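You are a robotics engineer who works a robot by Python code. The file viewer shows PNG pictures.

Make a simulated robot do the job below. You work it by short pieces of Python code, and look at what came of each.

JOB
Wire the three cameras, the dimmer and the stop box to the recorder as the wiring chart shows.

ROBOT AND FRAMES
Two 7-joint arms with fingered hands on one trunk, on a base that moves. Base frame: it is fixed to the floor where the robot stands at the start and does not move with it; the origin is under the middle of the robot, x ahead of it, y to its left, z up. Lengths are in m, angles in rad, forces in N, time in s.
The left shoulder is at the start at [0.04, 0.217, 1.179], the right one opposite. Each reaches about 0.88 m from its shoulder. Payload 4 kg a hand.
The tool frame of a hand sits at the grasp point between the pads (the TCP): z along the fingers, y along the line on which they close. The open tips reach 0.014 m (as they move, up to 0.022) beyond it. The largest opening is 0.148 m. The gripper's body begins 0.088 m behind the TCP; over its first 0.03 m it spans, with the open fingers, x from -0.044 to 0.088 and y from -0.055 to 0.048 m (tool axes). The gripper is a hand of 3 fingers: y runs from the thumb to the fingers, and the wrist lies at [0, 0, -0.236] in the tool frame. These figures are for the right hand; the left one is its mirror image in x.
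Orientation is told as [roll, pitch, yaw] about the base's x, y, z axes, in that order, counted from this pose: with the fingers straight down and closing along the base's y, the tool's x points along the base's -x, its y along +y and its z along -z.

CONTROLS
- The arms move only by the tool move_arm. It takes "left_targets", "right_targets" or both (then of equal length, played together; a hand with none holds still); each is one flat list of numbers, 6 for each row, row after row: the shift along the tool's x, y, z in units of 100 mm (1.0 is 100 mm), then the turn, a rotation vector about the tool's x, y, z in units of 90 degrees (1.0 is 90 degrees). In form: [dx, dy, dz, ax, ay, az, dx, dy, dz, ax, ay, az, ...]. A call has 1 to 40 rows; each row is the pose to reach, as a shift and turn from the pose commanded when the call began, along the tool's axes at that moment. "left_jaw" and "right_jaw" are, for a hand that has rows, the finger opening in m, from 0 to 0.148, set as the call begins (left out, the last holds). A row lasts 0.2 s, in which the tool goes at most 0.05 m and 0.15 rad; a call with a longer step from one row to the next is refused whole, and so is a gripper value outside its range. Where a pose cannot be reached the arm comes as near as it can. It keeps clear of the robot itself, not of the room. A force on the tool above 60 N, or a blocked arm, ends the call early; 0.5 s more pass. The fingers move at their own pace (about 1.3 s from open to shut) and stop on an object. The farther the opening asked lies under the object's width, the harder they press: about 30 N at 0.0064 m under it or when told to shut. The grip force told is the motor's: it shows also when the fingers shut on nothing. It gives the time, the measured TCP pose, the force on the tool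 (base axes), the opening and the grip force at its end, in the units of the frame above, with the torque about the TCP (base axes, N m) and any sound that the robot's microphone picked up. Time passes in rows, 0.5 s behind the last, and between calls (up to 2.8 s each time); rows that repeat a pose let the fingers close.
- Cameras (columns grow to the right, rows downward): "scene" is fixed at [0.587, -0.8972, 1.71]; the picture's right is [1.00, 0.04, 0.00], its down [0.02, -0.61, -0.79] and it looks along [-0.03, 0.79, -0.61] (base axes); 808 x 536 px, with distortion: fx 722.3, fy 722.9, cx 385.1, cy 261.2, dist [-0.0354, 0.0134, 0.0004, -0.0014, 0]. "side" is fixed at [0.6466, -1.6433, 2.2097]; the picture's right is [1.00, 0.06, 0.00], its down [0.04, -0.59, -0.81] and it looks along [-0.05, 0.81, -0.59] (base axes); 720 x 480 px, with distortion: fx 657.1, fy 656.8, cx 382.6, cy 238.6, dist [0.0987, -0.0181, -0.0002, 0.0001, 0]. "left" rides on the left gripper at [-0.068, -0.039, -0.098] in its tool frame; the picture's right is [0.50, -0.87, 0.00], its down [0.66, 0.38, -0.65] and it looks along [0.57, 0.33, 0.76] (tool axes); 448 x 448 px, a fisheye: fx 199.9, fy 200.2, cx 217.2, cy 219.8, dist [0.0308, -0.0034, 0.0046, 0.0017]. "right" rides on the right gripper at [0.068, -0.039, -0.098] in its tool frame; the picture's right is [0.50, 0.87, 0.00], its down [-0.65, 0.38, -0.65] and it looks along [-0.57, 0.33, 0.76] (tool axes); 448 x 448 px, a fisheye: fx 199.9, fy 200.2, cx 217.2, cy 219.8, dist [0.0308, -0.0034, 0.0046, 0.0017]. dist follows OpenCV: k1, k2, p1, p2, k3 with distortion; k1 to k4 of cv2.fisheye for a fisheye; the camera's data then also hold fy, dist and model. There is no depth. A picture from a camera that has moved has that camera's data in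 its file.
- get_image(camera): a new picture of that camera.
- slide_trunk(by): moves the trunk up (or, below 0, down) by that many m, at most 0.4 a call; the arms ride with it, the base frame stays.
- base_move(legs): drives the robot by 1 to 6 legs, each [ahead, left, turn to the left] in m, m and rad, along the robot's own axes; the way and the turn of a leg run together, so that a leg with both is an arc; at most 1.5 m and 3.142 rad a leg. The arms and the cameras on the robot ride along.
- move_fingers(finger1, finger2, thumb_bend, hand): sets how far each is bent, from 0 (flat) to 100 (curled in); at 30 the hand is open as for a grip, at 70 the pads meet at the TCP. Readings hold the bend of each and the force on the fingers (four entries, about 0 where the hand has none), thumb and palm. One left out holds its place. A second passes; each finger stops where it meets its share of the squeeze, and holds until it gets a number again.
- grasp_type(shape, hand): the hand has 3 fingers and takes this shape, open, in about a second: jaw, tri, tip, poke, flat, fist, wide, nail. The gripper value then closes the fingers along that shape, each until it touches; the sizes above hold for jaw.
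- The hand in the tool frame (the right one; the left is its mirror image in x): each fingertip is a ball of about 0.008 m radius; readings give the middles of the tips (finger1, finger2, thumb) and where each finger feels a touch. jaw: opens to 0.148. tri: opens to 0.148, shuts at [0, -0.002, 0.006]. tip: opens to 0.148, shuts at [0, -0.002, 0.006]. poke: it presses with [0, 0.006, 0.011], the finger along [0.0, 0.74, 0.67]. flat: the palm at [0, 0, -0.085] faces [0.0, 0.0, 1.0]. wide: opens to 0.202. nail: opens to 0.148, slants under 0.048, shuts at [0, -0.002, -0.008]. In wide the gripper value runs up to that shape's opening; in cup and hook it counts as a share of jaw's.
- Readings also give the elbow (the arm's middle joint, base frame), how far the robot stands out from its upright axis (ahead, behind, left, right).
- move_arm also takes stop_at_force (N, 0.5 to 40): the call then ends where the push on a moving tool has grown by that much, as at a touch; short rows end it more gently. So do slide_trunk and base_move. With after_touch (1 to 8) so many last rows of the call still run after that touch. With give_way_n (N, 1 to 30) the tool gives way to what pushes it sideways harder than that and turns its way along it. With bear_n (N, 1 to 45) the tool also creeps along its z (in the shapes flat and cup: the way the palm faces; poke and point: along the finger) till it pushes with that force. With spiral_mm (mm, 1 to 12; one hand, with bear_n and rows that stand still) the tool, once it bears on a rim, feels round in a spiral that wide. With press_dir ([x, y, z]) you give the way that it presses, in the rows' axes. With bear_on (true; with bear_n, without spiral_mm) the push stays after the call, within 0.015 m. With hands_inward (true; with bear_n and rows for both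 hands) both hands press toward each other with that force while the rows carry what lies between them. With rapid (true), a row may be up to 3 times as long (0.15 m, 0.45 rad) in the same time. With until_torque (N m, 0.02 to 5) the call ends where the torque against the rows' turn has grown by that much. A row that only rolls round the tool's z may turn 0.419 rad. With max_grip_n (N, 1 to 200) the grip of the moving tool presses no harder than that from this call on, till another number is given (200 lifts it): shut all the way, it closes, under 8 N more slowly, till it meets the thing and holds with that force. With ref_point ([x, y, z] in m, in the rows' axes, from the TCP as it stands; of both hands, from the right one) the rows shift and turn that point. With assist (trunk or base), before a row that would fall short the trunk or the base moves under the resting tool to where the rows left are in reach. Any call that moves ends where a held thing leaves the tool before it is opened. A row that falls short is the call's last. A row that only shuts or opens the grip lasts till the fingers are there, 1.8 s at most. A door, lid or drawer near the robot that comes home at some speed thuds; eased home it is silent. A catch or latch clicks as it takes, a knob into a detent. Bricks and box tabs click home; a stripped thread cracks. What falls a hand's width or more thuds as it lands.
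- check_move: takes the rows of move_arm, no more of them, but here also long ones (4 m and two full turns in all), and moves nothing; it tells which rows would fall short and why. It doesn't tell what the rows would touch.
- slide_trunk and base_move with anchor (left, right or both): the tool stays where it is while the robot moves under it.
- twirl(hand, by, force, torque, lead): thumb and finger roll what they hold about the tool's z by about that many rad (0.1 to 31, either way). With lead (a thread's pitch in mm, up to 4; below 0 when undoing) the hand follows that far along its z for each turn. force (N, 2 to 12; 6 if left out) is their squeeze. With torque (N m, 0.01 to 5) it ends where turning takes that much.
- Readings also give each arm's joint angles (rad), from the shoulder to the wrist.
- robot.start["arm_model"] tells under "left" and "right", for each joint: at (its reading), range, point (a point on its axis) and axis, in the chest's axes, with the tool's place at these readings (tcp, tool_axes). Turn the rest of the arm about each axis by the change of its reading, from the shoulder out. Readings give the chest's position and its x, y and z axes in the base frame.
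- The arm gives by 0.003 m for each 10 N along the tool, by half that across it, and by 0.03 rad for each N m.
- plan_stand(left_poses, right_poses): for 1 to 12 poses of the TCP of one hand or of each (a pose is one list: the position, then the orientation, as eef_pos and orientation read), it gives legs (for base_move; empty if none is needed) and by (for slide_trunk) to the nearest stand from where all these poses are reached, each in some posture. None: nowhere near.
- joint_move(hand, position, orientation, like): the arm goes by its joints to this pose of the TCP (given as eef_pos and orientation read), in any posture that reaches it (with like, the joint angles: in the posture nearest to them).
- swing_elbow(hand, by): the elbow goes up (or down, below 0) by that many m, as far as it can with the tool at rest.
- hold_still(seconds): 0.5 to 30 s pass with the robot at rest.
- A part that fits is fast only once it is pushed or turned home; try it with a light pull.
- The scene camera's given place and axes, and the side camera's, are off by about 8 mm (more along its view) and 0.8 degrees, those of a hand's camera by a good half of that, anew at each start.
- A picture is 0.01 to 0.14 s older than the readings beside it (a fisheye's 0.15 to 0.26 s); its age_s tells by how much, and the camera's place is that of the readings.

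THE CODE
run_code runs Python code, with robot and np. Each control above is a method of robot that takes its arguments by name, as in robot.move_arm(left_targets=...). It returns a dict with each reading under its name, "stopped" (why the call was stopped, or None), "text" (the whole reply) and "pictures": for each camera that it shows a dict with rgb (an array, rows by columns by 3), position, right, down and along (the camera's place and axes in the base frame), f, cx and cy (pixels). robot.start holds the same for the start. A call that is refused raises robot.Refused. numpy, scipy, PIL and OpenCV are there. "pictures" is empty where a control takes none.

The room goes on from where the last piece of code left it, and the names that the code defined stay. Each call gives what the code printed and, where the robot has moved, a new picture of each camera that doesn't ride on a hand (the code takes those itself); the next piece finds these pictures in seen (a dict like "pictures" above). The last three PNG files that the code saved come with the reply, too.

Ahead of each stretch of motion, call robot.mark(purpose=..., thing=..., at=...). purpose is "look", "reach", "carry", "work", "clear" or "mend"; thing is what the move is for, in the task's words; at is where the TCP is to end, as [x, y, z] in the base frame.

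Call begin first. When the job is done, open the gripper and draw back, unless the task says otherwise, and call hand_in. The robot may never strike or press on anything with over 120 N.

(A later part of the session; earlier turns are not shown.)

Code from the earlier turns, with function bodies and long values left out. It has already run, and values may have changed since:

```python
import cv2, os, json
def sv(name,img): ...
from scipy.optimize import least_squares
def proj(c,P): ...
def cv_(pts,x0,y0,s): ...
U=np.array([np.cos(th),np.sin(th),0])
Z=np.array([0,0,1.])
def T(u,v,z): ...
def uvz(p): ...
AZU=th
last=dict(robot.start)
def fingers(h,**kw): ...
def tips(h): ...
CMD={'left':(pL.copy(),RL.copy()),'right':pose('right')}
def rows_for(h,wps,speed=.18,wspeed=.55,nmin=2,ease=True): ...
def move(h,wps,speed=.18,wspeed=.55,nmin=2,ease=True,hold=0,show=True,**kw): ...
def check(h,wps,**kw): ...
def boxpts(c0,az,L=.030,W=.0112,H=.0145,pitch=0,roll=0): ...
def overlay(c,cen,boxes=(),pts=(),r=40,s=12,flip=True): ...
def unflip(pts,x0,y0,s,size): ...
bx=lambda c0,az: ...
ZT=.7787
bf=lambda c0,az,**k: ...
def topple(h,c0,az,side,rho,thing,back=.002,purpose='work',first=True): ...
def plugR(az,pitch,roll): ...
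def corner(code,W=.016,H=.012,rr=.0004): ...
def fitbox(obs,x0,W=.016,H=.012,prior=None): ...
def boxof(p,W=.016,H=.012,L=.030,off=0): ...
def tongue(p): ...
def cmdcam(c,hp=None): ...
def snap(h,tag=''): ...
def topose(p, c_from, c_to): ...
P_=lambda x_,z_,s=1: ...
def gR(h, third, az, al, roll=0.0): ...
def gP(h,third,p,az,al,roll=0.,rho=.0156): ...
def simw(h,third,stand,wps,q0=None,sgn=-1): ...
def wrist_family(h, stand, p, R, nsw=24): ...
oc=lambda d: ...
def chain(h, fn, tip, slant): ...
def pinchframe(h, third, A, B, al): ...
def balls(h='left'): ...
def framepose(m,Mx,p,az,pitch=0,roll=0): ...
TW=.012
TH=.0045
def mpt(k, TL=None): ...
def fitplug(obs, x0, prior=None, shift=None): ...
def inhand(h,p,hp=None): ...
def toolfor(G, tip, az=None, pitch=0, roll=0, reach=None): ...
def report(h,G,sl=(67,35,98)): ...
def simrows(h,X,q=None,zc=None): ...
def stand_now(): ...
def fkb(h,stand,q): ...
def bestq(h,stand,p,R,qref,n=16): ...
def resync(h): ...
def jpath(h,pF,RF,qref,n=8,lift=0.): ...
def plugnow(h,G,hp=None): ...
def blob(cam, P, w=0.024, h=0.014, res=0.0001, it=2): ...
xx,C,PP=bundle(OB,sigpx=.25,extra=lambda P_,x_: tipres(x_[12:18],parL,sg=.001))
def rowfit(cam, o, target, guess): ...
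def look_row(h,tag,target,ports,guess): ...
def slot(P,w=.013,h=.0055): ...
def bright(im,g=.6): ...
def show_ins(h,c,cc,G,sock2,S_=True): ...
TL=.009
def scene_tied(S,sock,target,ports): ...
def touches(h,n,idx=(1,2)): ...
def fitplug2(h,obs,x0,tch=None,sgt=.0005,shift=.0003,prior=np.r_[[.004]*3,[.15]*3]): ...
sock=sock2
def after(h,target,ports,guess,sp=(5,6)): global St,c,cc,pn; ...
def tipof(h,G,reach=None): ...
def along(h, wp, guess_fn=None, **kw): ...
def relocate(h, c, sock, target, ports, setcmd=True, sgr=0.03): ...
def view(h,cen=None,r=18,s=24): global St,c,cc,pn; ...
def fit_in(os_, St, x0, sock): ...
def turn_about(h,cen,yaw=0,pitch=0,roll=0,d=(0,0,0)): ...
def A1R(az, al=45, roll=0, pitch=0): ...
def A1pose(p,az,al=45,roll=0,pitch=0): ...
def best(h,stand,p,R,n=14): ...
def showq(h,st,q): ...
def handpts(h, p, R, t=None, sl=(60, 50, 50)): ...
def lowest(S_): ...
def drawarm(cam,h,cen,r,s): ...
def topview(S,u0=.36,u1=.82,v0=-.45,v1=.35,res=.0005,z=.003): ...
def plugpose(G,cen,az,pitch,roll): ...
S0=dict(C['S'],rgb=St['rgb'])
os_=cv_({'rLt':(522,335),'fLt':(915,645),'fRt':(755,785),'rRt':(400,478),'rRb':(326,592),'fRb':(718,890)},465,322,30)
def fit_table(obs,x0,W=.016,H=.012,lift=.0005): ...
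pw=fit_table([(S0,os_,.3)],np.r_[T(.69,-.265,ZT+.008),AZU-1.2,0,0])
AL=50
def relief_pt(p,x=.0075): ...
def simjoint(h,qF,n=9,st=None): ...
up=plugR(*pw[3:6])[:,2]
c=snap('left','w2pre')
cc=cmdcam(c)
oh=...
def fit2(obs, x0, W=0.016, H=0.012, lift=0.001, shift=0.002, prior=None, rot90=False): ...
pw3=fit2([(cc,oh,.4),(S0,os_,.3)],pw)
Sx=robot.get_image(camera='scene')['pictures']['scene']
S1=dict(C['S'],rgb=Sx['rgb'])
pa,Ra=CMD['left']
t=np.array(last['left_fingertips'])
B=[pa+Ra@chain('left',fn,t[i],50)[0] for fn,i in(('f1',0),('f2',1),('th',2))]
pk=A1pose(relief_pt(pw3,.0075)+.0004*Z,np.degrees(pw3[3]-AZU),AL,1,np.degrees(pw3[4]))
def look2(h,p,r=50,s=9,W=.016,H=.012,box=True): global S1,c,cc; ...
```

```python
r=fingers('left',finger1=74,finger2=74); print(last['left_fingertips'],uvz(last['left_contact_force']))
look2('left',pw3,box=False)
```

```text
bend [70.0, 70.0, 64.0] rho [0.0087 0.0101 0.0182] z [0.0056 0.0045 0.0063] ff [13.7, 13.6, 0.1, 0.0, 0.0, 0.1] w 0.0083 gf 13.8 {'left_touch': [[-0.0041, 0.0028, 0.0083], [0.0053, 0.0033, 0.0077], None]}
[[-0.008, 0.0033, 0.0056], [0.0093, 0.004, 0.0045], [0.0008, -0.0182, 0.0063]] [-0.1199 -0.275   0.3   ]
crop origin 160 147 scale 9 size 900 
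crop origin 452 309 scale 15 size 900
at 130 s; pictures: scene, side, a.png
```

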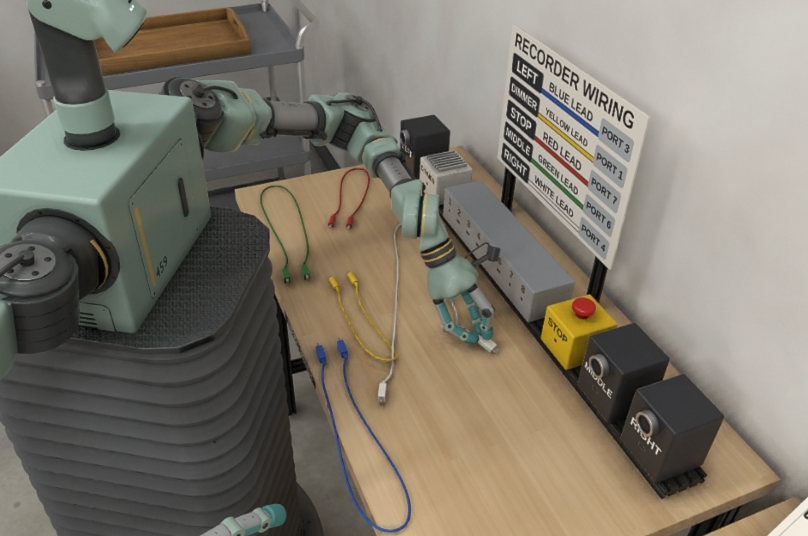

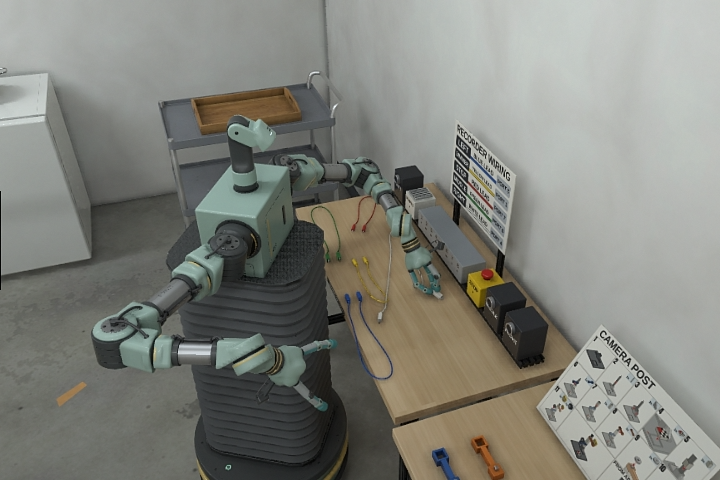

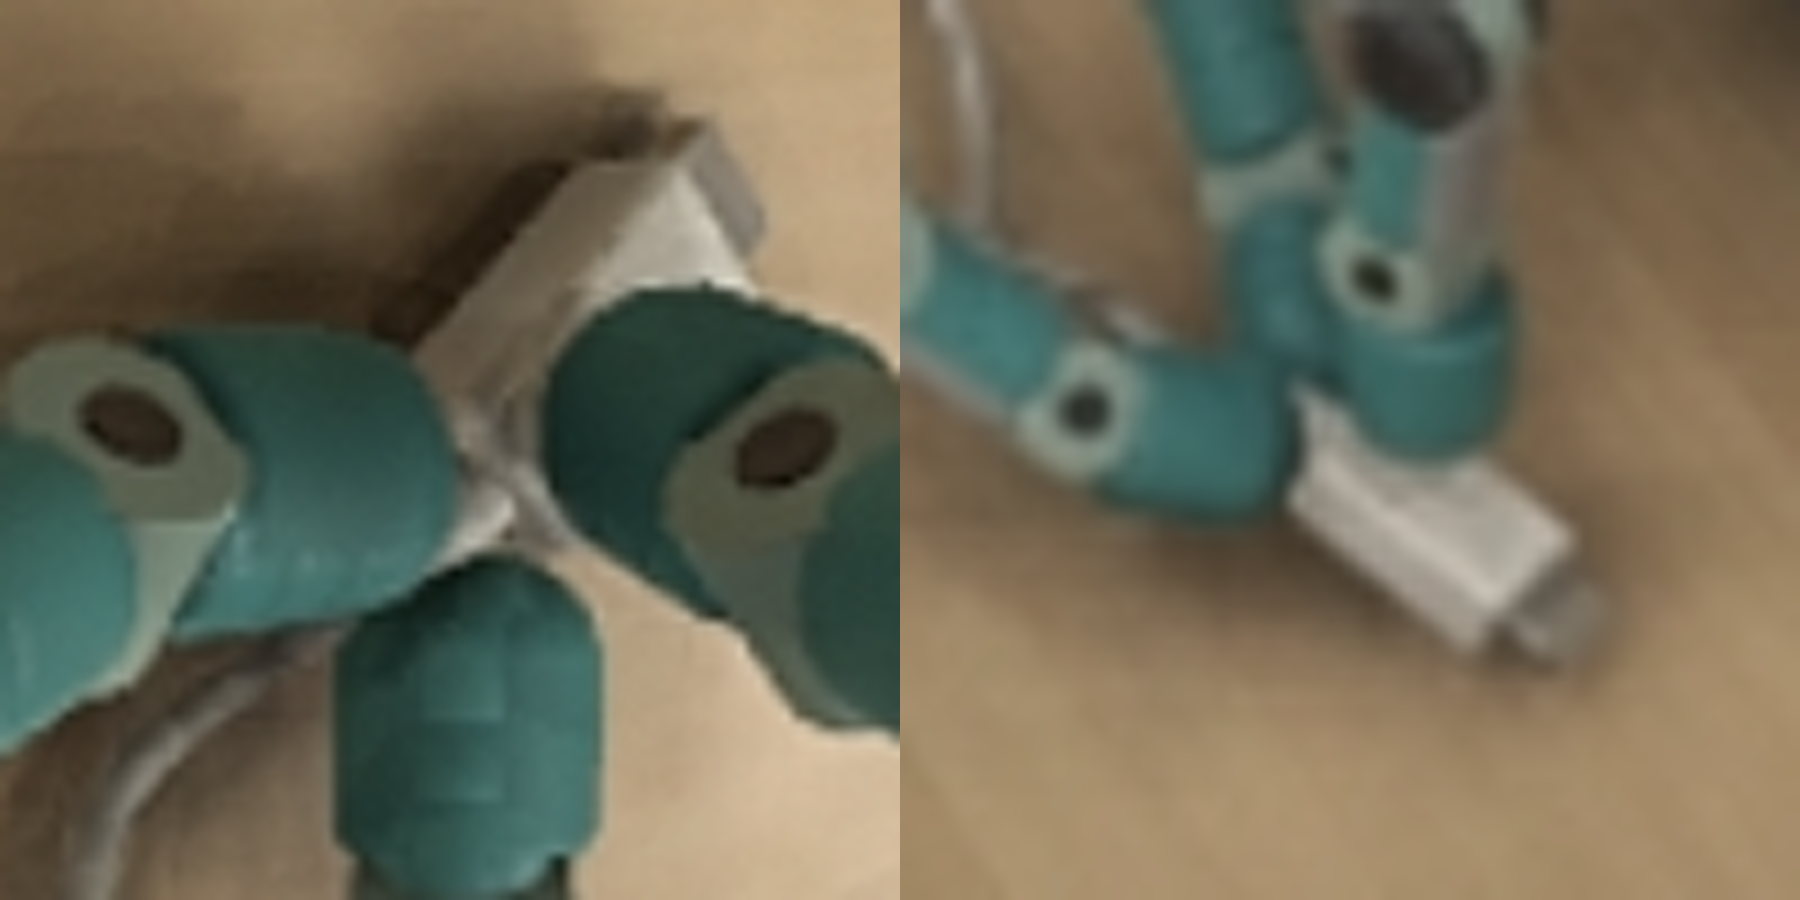

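```python
oh=cv_({'fLt':(682,168),'fLb':(578,162),'TLt':(703,120),'TRt':(768,212)},160,147,9)
os_=cv_({'rRb':(1288-900,497),'fRb':(1470-900,652),'fRt':(1492-900,600),'fLt':(1578-900,537)},452,309,15)
p4=fit2([(cc,oh,.4),(S1,os_,.35)],pw3,lift=.002,shift=.0006)
G=inhand('left',p4); print([((t-G[0])@G[1]*1000).round(1) for t in touches('left',1,(0,1))],[((np.array(t)-G[0])@G[1]*1000).round(1) for t in last['left_fingertips']])
look2('left',p4)
```

```text
centre [ 0.6908 -0.2679  0.789 ] az -61.5 pitch -15.6 roll 5.2 rms 1.15 sd [0.2 0.5 0.7] [1.1 1.3 1.6] shift [-0.8  0.1 -0. ]
[array([-23.3,   5.4,  -0.9]), array([-24.1,  -3.9,  -0.3])] [array([-25.7,   9.4,   0.1]), array([-27.1,  -7.8,   1.5]), array([-11.7,   1.8,  17. ])]
crop origin 167 144 scale 9 size 900 
crop origin 454 310 scale 15 size 900
at 130 s; pictures: a.png
```

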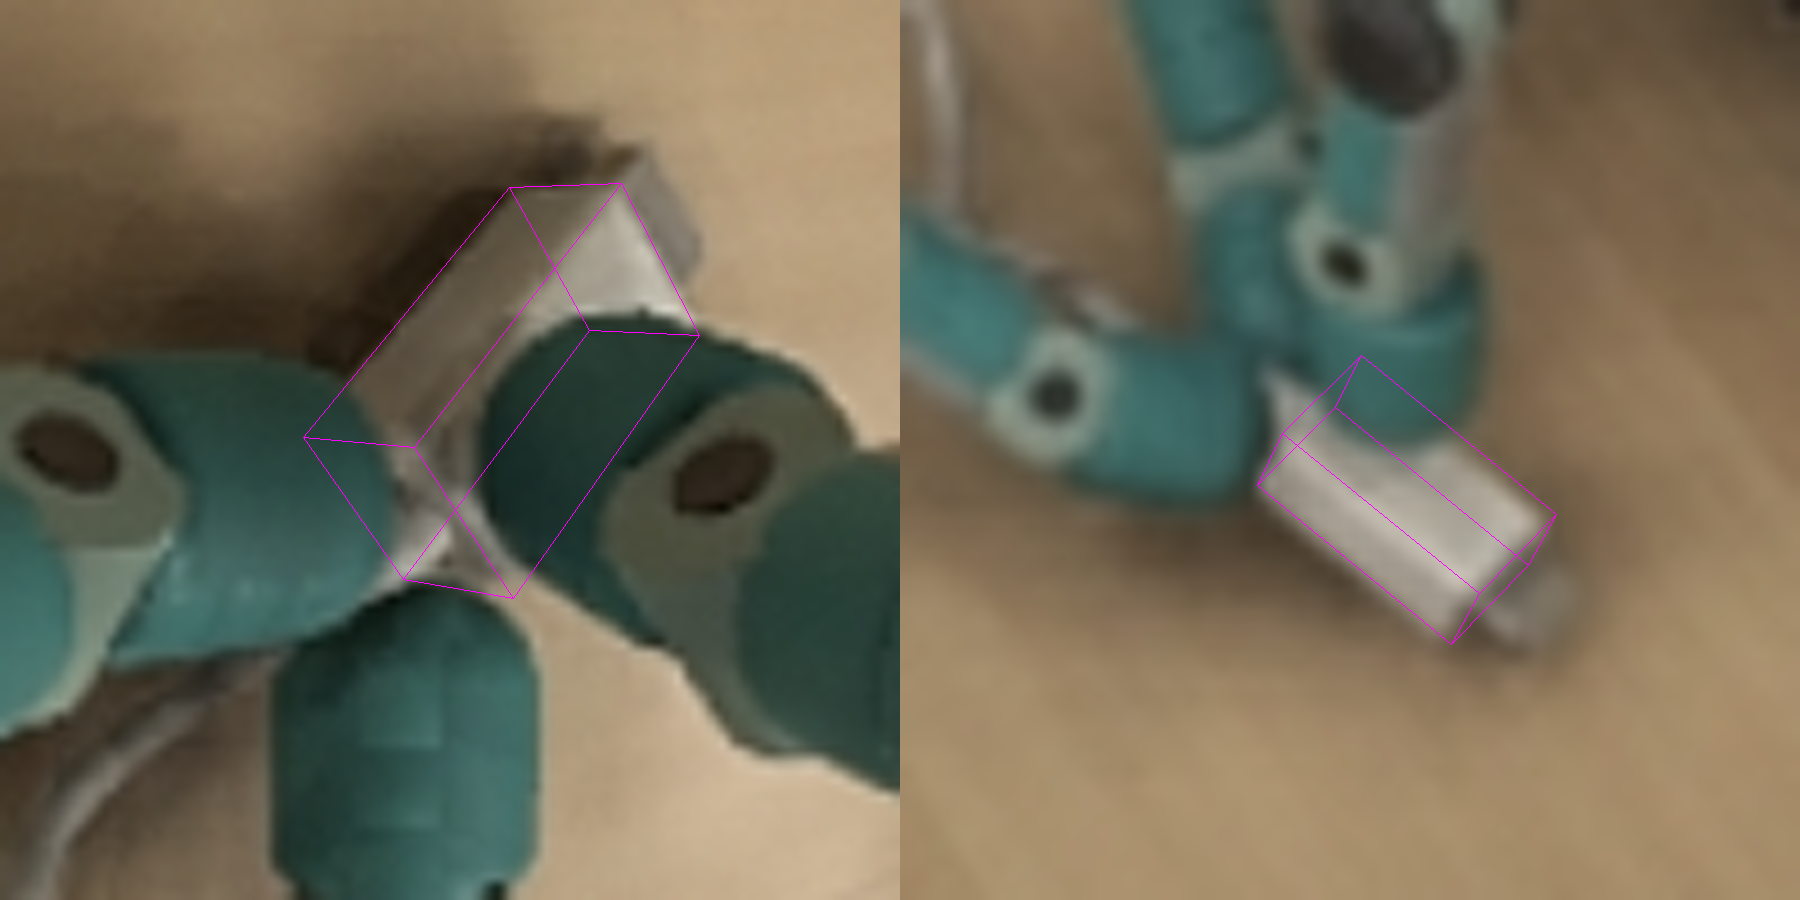

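```python
resock=sock.copy()
fin=toolfor(G,sock-.03*U)
w1=plugpose(G,p4[:3]+T(0,.02,.04),-52,-10,3)
print(check('left',[w1,fin]))
robot.mark(purpose='carry',thing='white lead plug to recorder port 4',at=[float(a) for a in fin[0]])
r=move('left',[w1],speed=.08,hold=1); tips('left'); print(last['left_fingertips'])
look2('left',plugnow('left',G))
```

```text
every row is in reach
left fingertips at the last pose, as now bent (base frame): [[0.655, 0.242, 0.833], [0.662, 0.227, 0.834], [0.672, 0.242, 0.85]]
t 131.5 left uvz [ 0.6753 -0.2257  0.8419] F [ 0.5 -0.1  0.6] w 0.0101 gf 13.7 q [ 0.91  1.03 -1.29  2.1   0.91 -1.11 -1.95]
  rows 4 err mm [-0.5  0.4  1.3] rot [-0.003  0.002 -0.   ]
bend [70.0, 69.0, 64.0] rho [0.0102 0.0105 0.0182] z [0.0053 0.0056 0.0063] ff [13.8, 13.9, 0.0, 0.0, 0.0, 0.0] w 0.0101 gf 13.7 {'left_touch': [[-0.0045, 0.005, 0.0079], [0.0043, 0.0053, 0.007], None]}
[[-0.0082, 0.006, 0.0053], [0.0088, 0.0057, 0.0056], [0.0008, -0.0182, 0.0063]]
crop origin 167 144 scale 9 size 900 
crop origin 450 287 scale 15 size 900
at 131 s; pictures: scene, side, a.png
```

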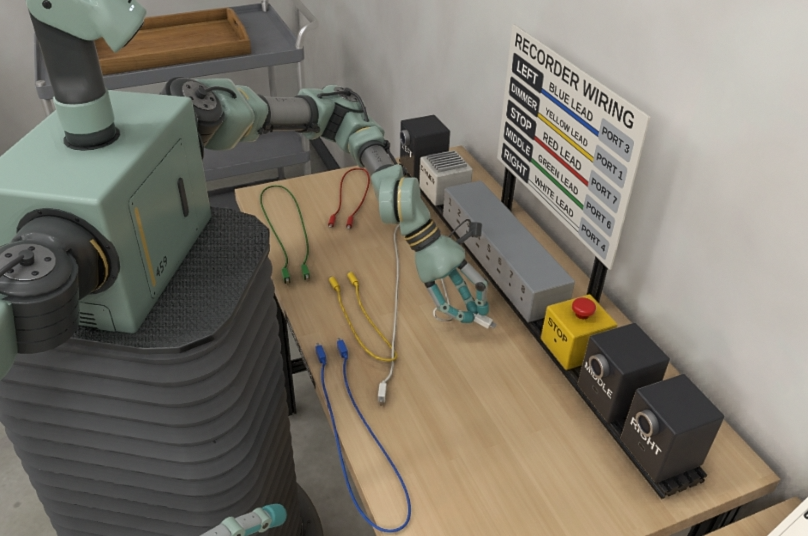

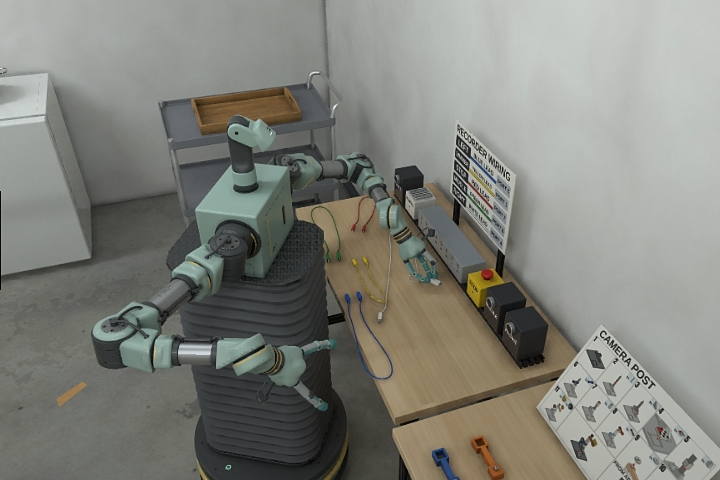

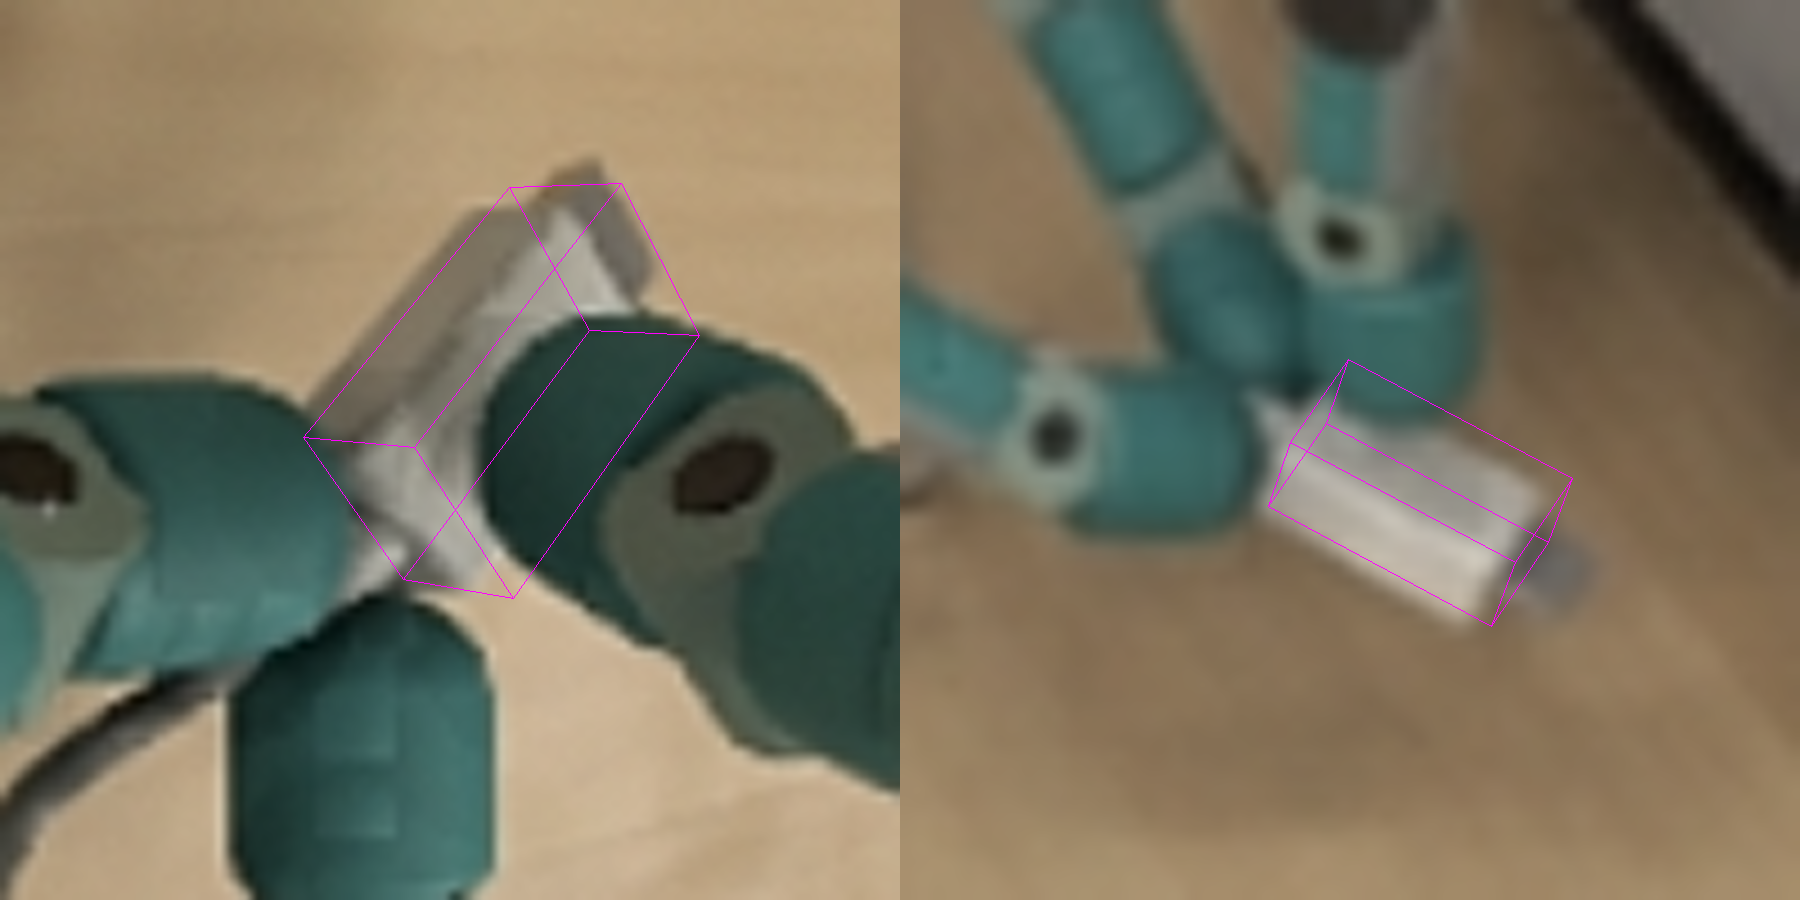

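```python
G=(G[0]+np.array([-.0007,.0021,-.0005]),G[1])
fin=toolfor(G,sock-.018*U); mid=plugpose(G,T(.70,-.11,.845),-15,-3,0)
X=rows_for('left',[mid,fin],speed=.14,wspeed=.5); q=simrows('left',X)
r=move('left',[mid,fin],speed=.14,wspeed=.5,hold=2); tips('left'); print(last['left_fingertips'])
c,cc,sock2=look_row('left','pre',4,[2,3,4,5,6],sock)
pn=plugnow('left',G); look2('left',pn)
sv('b.png',cv2.resize(c['rgb'],None,fx=2,fy=2,interpolation=cv2.INTER_CUBIC))
```

```text
2 [ 0.78  1.1  -1.22  2.26  0.76 -1.3  -1.57] e 0.0000 elbow [0.54 0.2  1.06] wrist [ 0.54 -0.07  1.02] ax6z -0.24
5 [ 0.65  1.16 -1.17  2.36  0.65 -1.57 -1.14] e 0.0000 elbow [0.52 0.23 1.06] wrist [ 0.51 -0.05  1.02] ax6z -0.26
8 [ 0.57  1.17 -1.13  2.29  0.61 -1.73 -0.87] e 0.0000 elbow [0.51 0.24 1.05] wrist [ 0.52 -0.04  0.99] ax6z -0.23
9 [ 0.56  1.17 -1.12  2.26  0.61 -1.75 -0.83] e 0.0000 elbow [0.51 0.24 1.05] wrist [ 0.53 -0.04  0.99] ax6z -0.23
t 133.9 left uvz [ 0.7108 -0.0493  0.8424] F [ 0.4 -0.5  0.5] w 0.0102 gf 13.7 q [ 0.56  1.18 -1.13  2.28  0.62 -1.76 -0.82]
  rows 12 err mm [ 0.4 -1.2  0.9] rot [-0.     0.002 -0.003]
bend [70.0, 69.0, 64.0] rho [0.0102 0.0105 0.0182] z [0.0053 0.0056 0.0063] ff [13.5, 13.7, 0.1, 0.0, 0.0, 0.0] w 0.0102 gf 13.7 {'left_touch': [[-0.0038, 0.0046, 0.0074], [0.0041, 0.006, 0.0082], None]}
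[[-0.0082, 0.006, 0.0053], [0.0088, 0.0057, 0.0056], [0.0008, -0.0182, 0.0063]]
socket [ 0.7806 -0.0445  0.8345] dir [ 0.0505 -0.0738] rms 15.51 sd mm [0.12 0.06 0.11]
crop origin 164 145 scale 9 size 900 
crop origin 425 220 scale 15 size 900
at 134 s; pictures: scene, side, a.png, b.png
```

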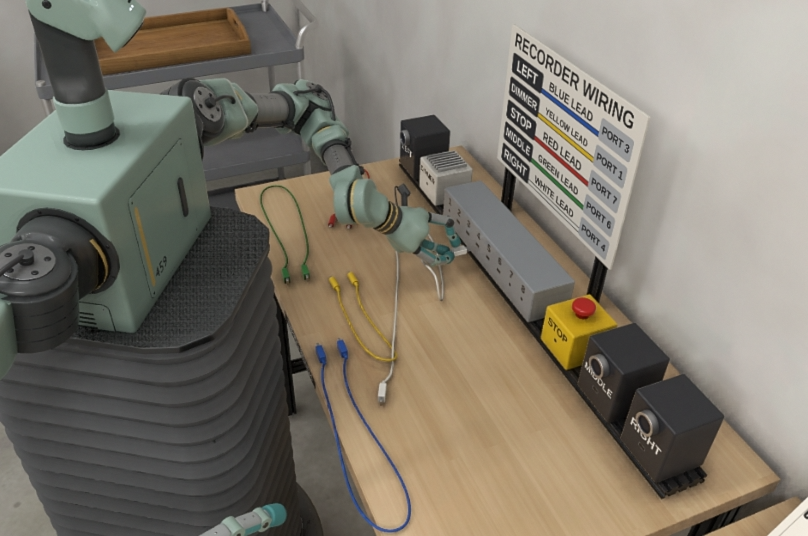

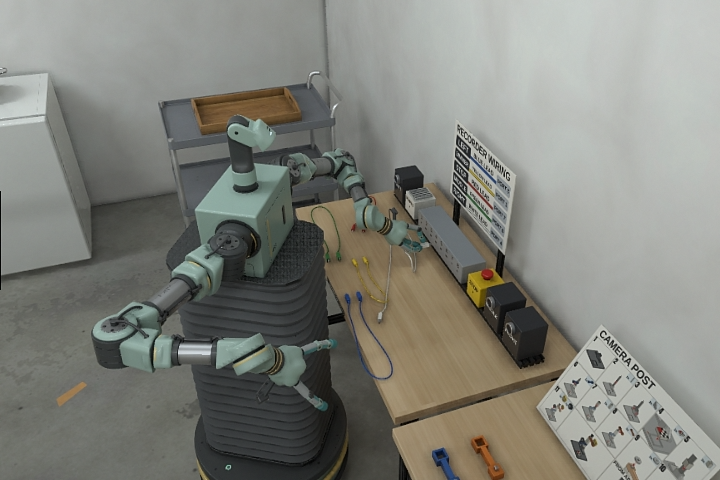

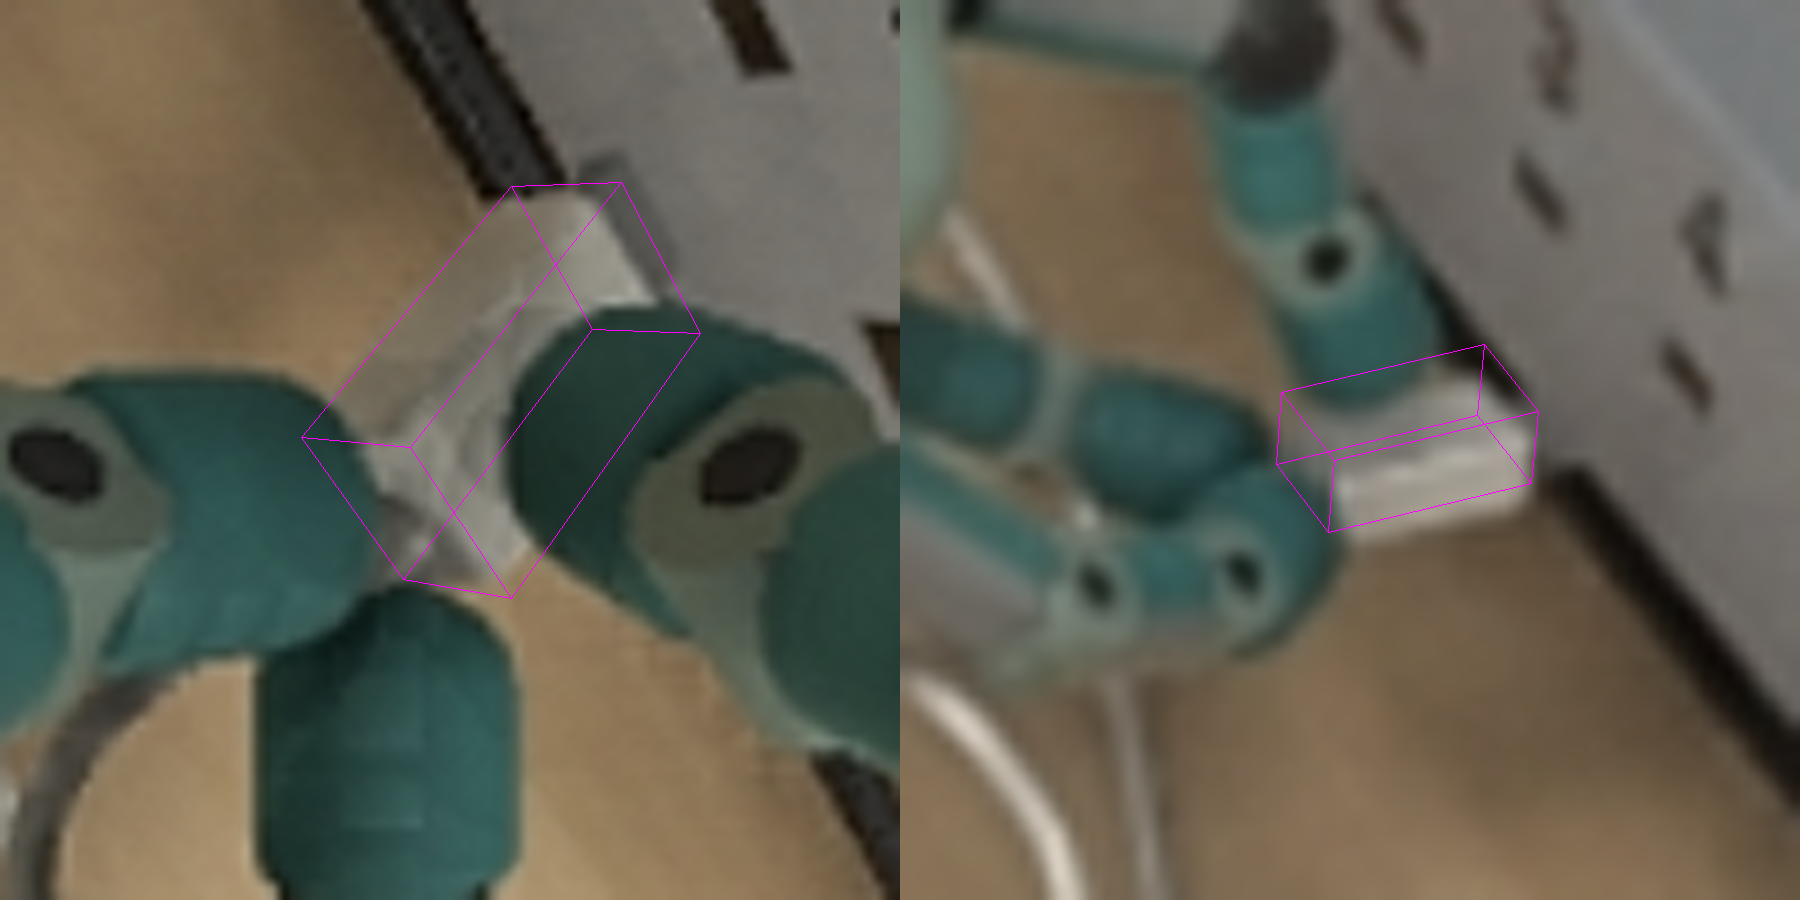

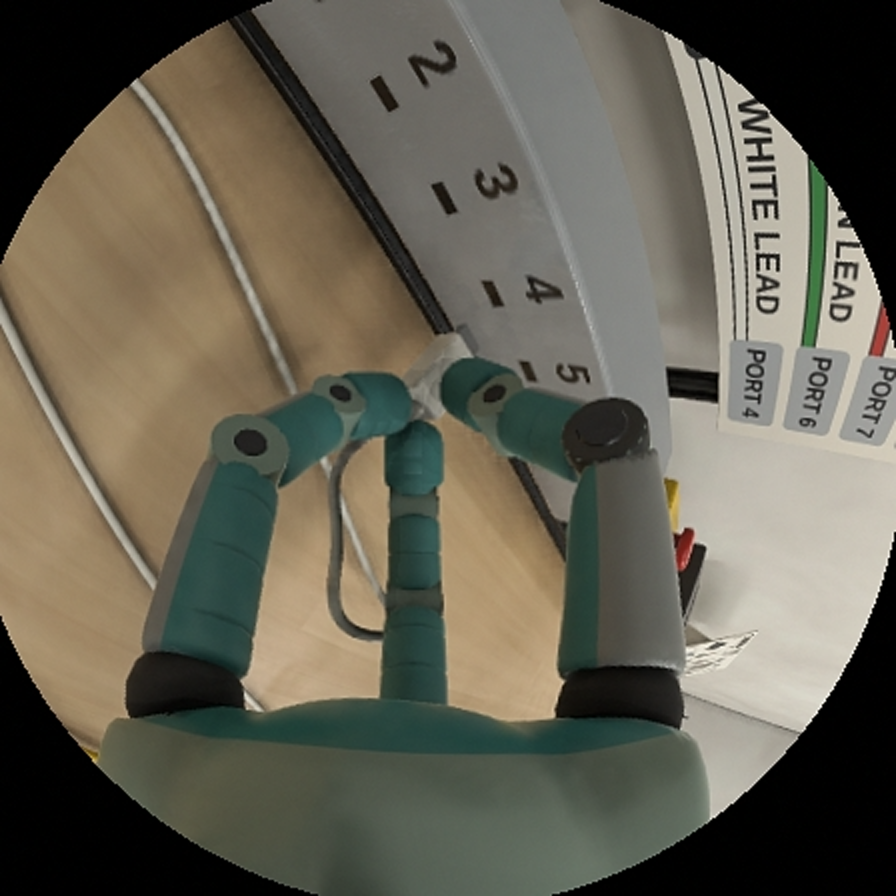

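```python
c,cc,sock2=look_row('left','pre',4,[2,3,4,5],sock)
St=scene_tied(S1,sock2,4,[2,3,4,5,6])
def stretch(im,lo=1,hi=99.5):
    a,b=np.percentile(im,[lo,hi]); return np.clip((im-a)/(b-a)*255,0,255).astype(np.uint8)
def zoom(cam,cen,r,s,boxes=()):
    im=stretch(overlay(cam,cen,boxes,r=r,s=s,flip=False)).copy(); n=im.shape[0]
    for k in range(100,n,100):
        cv2.line(im,(k,0),(k,7),(255,255,0),1); cv2.line(im,(0,k),(7,k),(255,255,0),1)
    return im
sv('a.png',zoom(cc,pn[:3]+.006*U,32,16)); sv('b.png',zoom(St,pn[:3]+.01*U,20,25))
```

```text
socket [ 0.782  -0.0453  0.8321] dir [-0.0094 -0.0014] rms 1.01 sd mm [0.14 0.06 0.12]
scene px offsets [[-0.41, 1.41], [-0.46, 1.29], [-0.53, 1.36], [-0.54, 1.46], [-0.52, 1.48]]
crop origin 193 149 scale 16 size 1024 
crop origin 442 229 scale 25 size 1000
at 134 s; pictures: a.png, b.png
```

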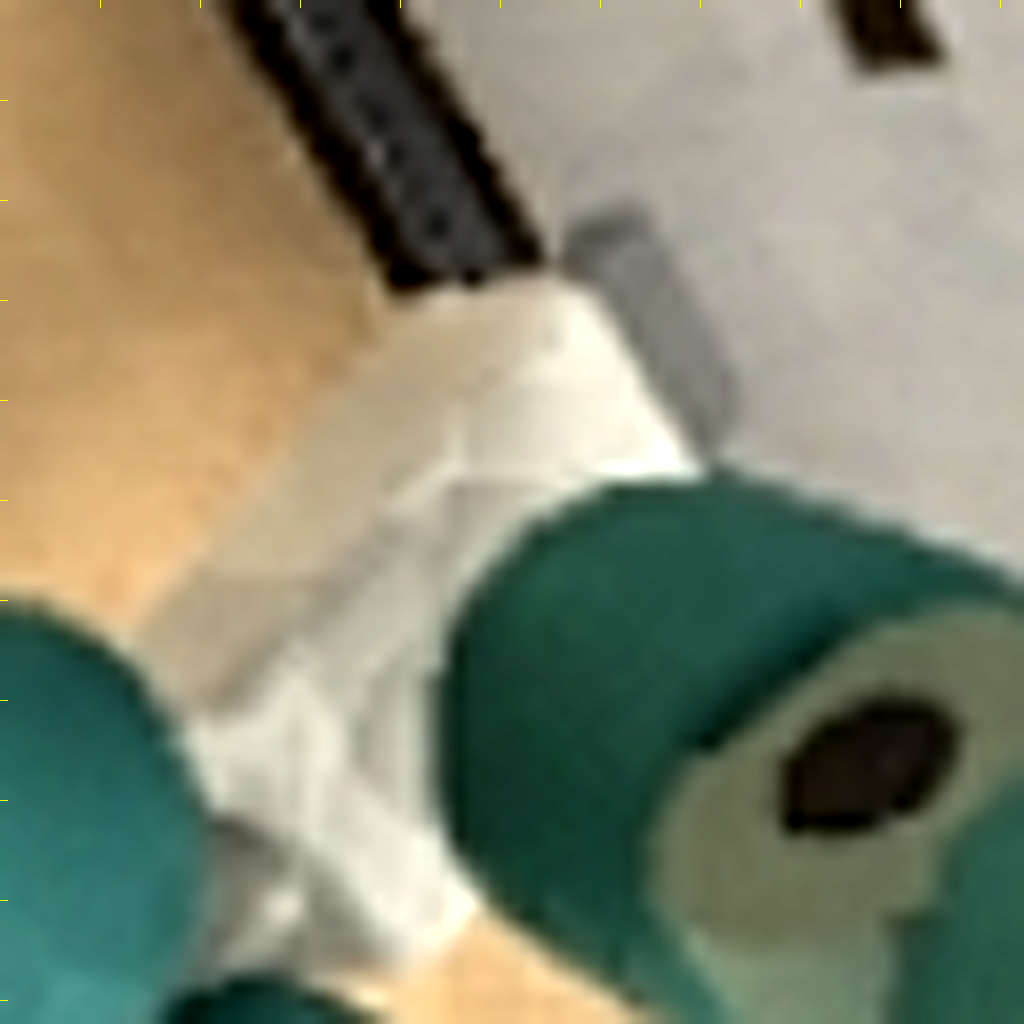

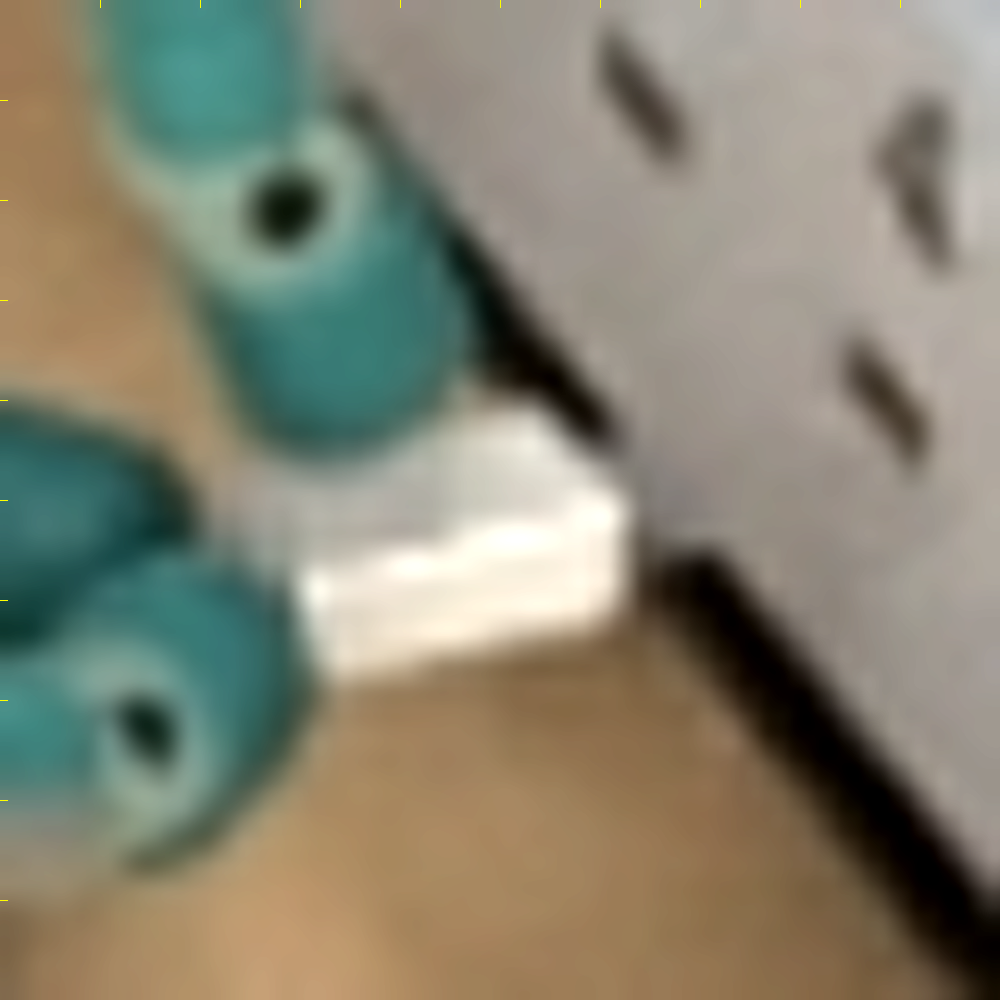

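```python
oh=cv_({'fLb':(392,298),'fLt':(582,283),'TLt':(640,205),'TRt':(746,392),'rRt':(420,975)},193,149,16)
os_=cv_({'fRt':(632,505),'fRb':(622,622),'rRb':(328,688),'rRt':(308,578),'fLt':(532,398)},442,229,25)
def fit3(h,obs,x0,tc=None,sgt=(.0005,.001),shift=.0003,prior=np.r_[[.004]*3,[.15]*3],rr=.0004,axis=1):
    # plug from hand picture, tied scene picture and the pinch's middle (on the plug's axis)
    n=len(obs)-1; pt,Rt=CMD[h]
    def f(p):
        R=plugR(*p[3:6]); r=[]
        for i,(cam,o,sg) in enumerate(obs):
            d=p[3+3*i:6+3*i] if i else 0
            r.append(((proj(cam,[p[:3]+d+R@(mpt(k) if k[0]=='T' else corner(k,rr=rr)) for k in o])-np.array(list(o.values())))/sg).ravel())
        r.append(p[6:]/shift); r.append((p[:6]-x0)/prior)
        if tc is not None:
            e=((pt+Rt@np.mean(tc,0))-p[:3])@R; r.append([e[axis]/sgt[0],e[3-axis]/sgt[1]])
        return np.concatenate(r)
    so=least_squares(f,np.r_[x0,np.zeros(3*n)],x_scale=[.001]*3+[.05]*3+[.001]*3*n); p=so.x
    sd=np.sqrt(np.diag(np.linalg.inv(so.jac.T@so.jac))); R=plugR(*p[3:6])
    print('tip-sock',(uvz(p[:3]+R[:,0]*(.015+TL)-sock)*1000).round(1),'az %.1f pitch %.1f roll %.1f'%tuple(np.degrees(p[3:6]-[AZU,0,0])),'rms %.2f'%np.sqrt(np.mean(so.fun**2)),'sd',(sd[:3]*1000).round(1),np.degrees(sd[3:6]).round(1),'shift',(p[6:]*1000).round(1),'pinch',None if tc is None else (((pt+Rt@np.mean(tc,0))-p[:3])@R*1000).round(1))
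    return p[:6]
sock=sock2; tc=touches('left',2,(0,1))
for rr in (.0004,.0008):
    pa=fit3('left',[(cc,oh,.35),(St,os_,.35)],pn,tc,sgt=(1,1),rr=rr)
    pb=fit3('left',[(cc,oh,.35),(St,os_,.35)],pn,tc,rr=rr)
    pc_=fit3('left',[(cc,oh,.35)],pn,tc,rr=rr)
sv('a.png',zoom(cc,pn[:3]+.006*U,32,16,[boxof(pb),tongue(pb)])); sv('b.png',zoom(St,pn[:3]+.01*U,20,25,[boxof(pb),tongue(pb),slot(sock)]))
```

```text
tip-sock [-21.4  -4.9  -1.9] az -0.6 pitch -2.2 roll -4.6 rms 1.41 sd [0.3 0.2 0.3] [0.6 0.6 1.2] shift [0.7 0.4 0.6] pinch [-23.6   0.9   0.7]
tip-sock [-21.5  -4.9  -1.8] az -1.1 pitch -2.5 roll -4.5 rms 1.43 sd [0.3 0.1 0.3] [0.5 0.5 1.2] shift [0.8 0.4 0.6] pinch [-23.5   0.5   0.4]
tip-sock [-21.9  -5.   -1.9] az -2.0 pitch -3.3 roll -3.6 rms 0.74 sd [0.5 0.2 0.5] [0.5 0.6 1.3] shift [] pinch [-23.2  -0.1  -0.2]
tip-sock [-21.5  -4.5  -1.7] az 0.1 pitch -2.5 roll -2.7 rms 1.58 sd [0.3 0.2 0.3] [0.6 0.6 1.3] shift [0.8 0.4 0.6] pinch [-23.5   1.2   0.2]
tip-sock [-21.7  -4.5  -1.6] az -0.4 pitch -2.8 roll -2.7 rms 1.62 sd [0.3 0.1 0.3] [0.5 0.6 1.2] shift [0.9 0.3 0.5] pinch [-23.4   0.7  -0. ]
tip-sock [-22.5  -4.1  -1.2] az -1.2 pitch -3.5 roll -1.9 rms 1.19 sd [0.5 0.2 0.5] [0.5 0.6 1.3] shift [] pinch [-22.6  -0.2  -1.2]
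crop origin 193 149 scale 16 size 1024 
crop origin 442 229 scale 25 size 1000
at 134 s; pictures: a.png, b.png
```

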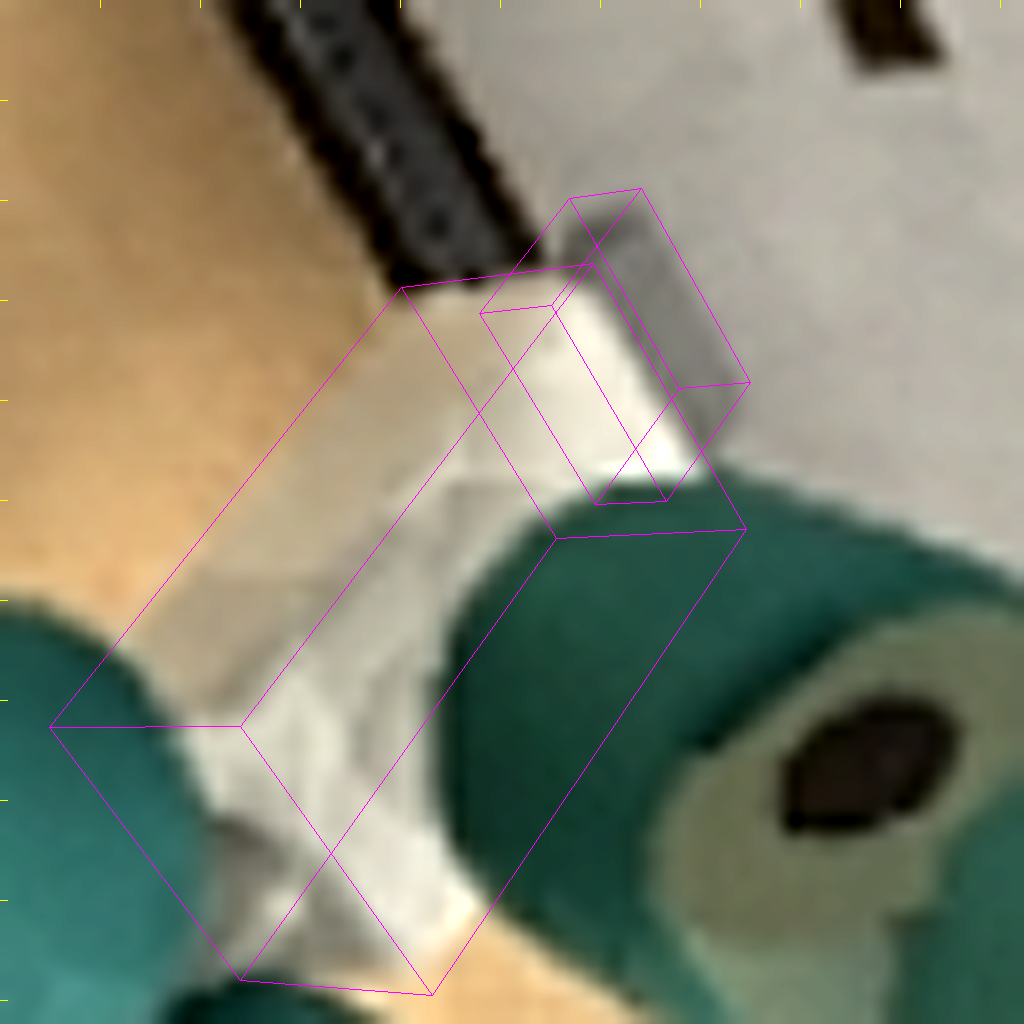

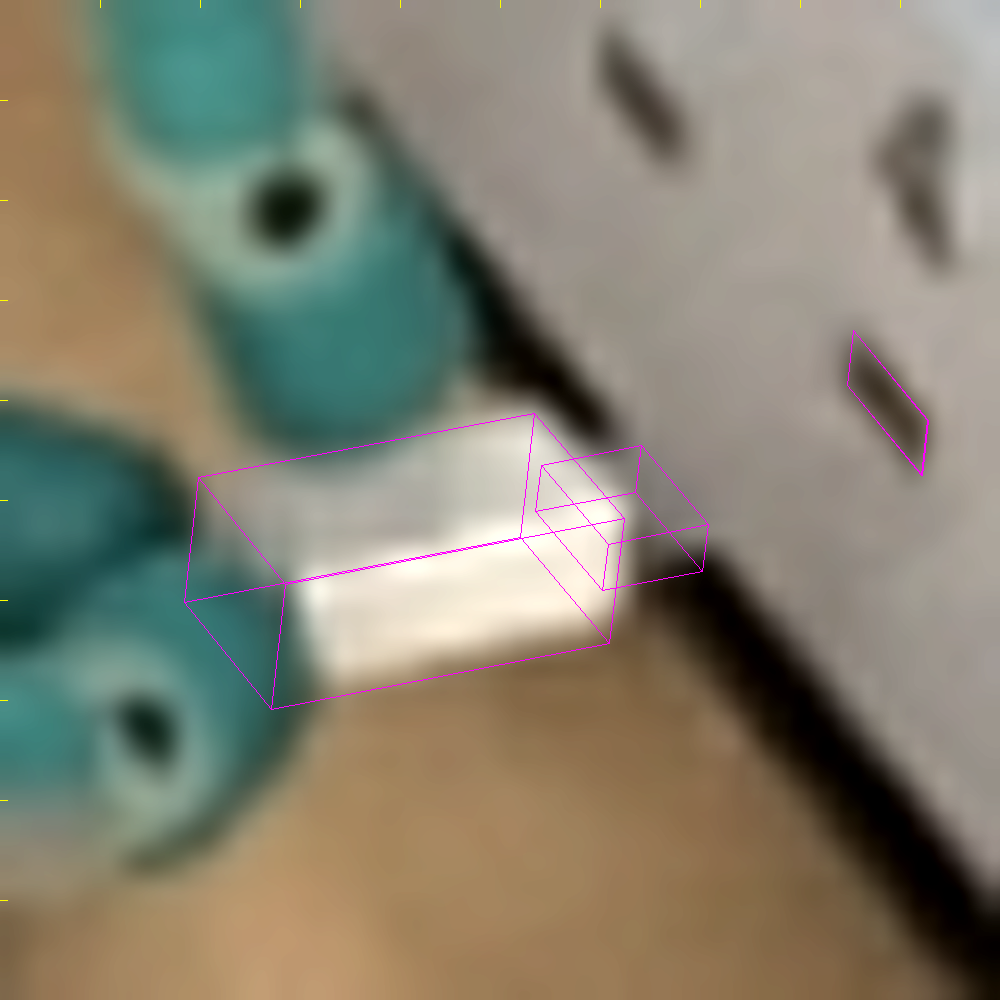

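```python
for k in('rRb','rRt'): os_.pop(k)
for rr in (.0004,.0006):
    pa=fit3('left',[(cc,oh,.35),(St,os_,.3)],pn,tc,sgt=(1,1),rr=rr)
    pb=fit3('left',[(cc,oh,.35),(St,os_,.3)],pn,tc,rr=rr)
G=inhand('left',pb)
```

```text
tip-sock [-22.   -4.7  -1.5] az -1.7 pitch -2.9 roll -4.3 rms 1.10 sd [0.4 0.2 0.4] [0.7 0.7 1.2] shift [0.5 0.3 0.5] pinch [-23.1  -0.1  -0.3]
tip-sock [-21.9  -4.7  -1.5] az -1.6 pitch -2.8 roll -4.3 rms 1.10 sd [0.3 0.2 0.3] [0.5 0.6 1.2] shift [0.5 0.3 0.5] pinch [-23.1  -0.   -0.2]
tip-sock [-22.   -4.5  -1.4] az -1.2 pitch -3.0 roll -3.3 rms 1.25 sd [0.4 0.2 0.4] [0.7 0.7 1.2] shift [0.6 0.3 0.5] pinch [-23.1   0.1  -0.5]
tip-sock [-22.   -4.5  -1.4] az -1.2 pitch -3.0 roll -3.3 rms 1.25 sd [0.3 0.2 0.3] [0.5 0.6 1.2] shift [0.6 0.3 0.5] pinch [-23.1   0.1  -0.4]
at 134 s; pictures: none, as the robot has not moved
```

```python
G=inhand('left',pb+np.r_[T(-.0001,.0001,.0002),0,0,0])
wp=toolfor(G,sock-.003*U)
r=move('left',[wp],speed=.025,wspeed=.15,hold=2); tips('left')
def check_at(h,target,ports,sp):
    global c,cc,pn,St,S1,sock2
    c,cc,sock2=look_row(h,'pre',target,ports,sock); pn=plugnow(h,G); print('tip - socket',(uvz(tipof(h,G)-sock2)*1000).round(2))
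    Sx=robot.get_image(camera='scene')['pictures']['scene']; S1=dict(C['S'],rgb=Sx['rgb']); St=scene_tied(S1,sock2,target,sp)
    cen=pn[:3]+.018*U
    sv('a.png',np.hstack([zoom(cc,cen,20,22,[boxof(pn),tongue(pn),slot(sock2)]),zoom(cc,cen,20,22)])); sv('b.png',np.hstack([zoom(St,cen,16,27,[boxof(pn),tongue(pn),slot(sock2)]),zoom(St,cen,16,27)]))
check_at('left',4,[1,2,3],[3,5,6])
```

```text
t 135.2 left uvz [ 0.7298 -0.0439  0.8402] F [-0.4  0.5 -0.6] w 0.0102 gf 13.2 q [ 0.58  1.14 -1.13  2.22  0.6  -1.82 -0.84]
  rows 6 err mm [ 0.9  1.3 -0. ] rot [-0.002  0.005  0.003]
bend [70.0, 69.0, 64.0] rho [0.0102 0.0105 0.0182] z [0.0053 0.0056 0.0063] ff [13.6, 13.5, 0.0, 0.1, 0.0, 0.0] w 0.0102 gf 13.2 {'left_touch': [[-0.003, 0.0049, 0.0077], [0.0038, 0.006, 0.0079], None]}
socket [ 0.7779 -0.0488  0.8359] dir [-0.0242  0.0356] rms 7.53 sd mm [0.27 0.13 0.28]
tip - socket [ 1.13  3.42 -3.77]
scene px offsets [[0.47, 1.46], [0.33, 1.54], [0.3, 1.46]]
crop origin 210 152 scale 22 size 880 
crop origin 210 152 scale 22 size 880 
crop origin 458 230 scale 27 size 864 
crop origin 458 230 scale 27 size 864
at 135 s; pictures: scene, side, a.png, b.png
```

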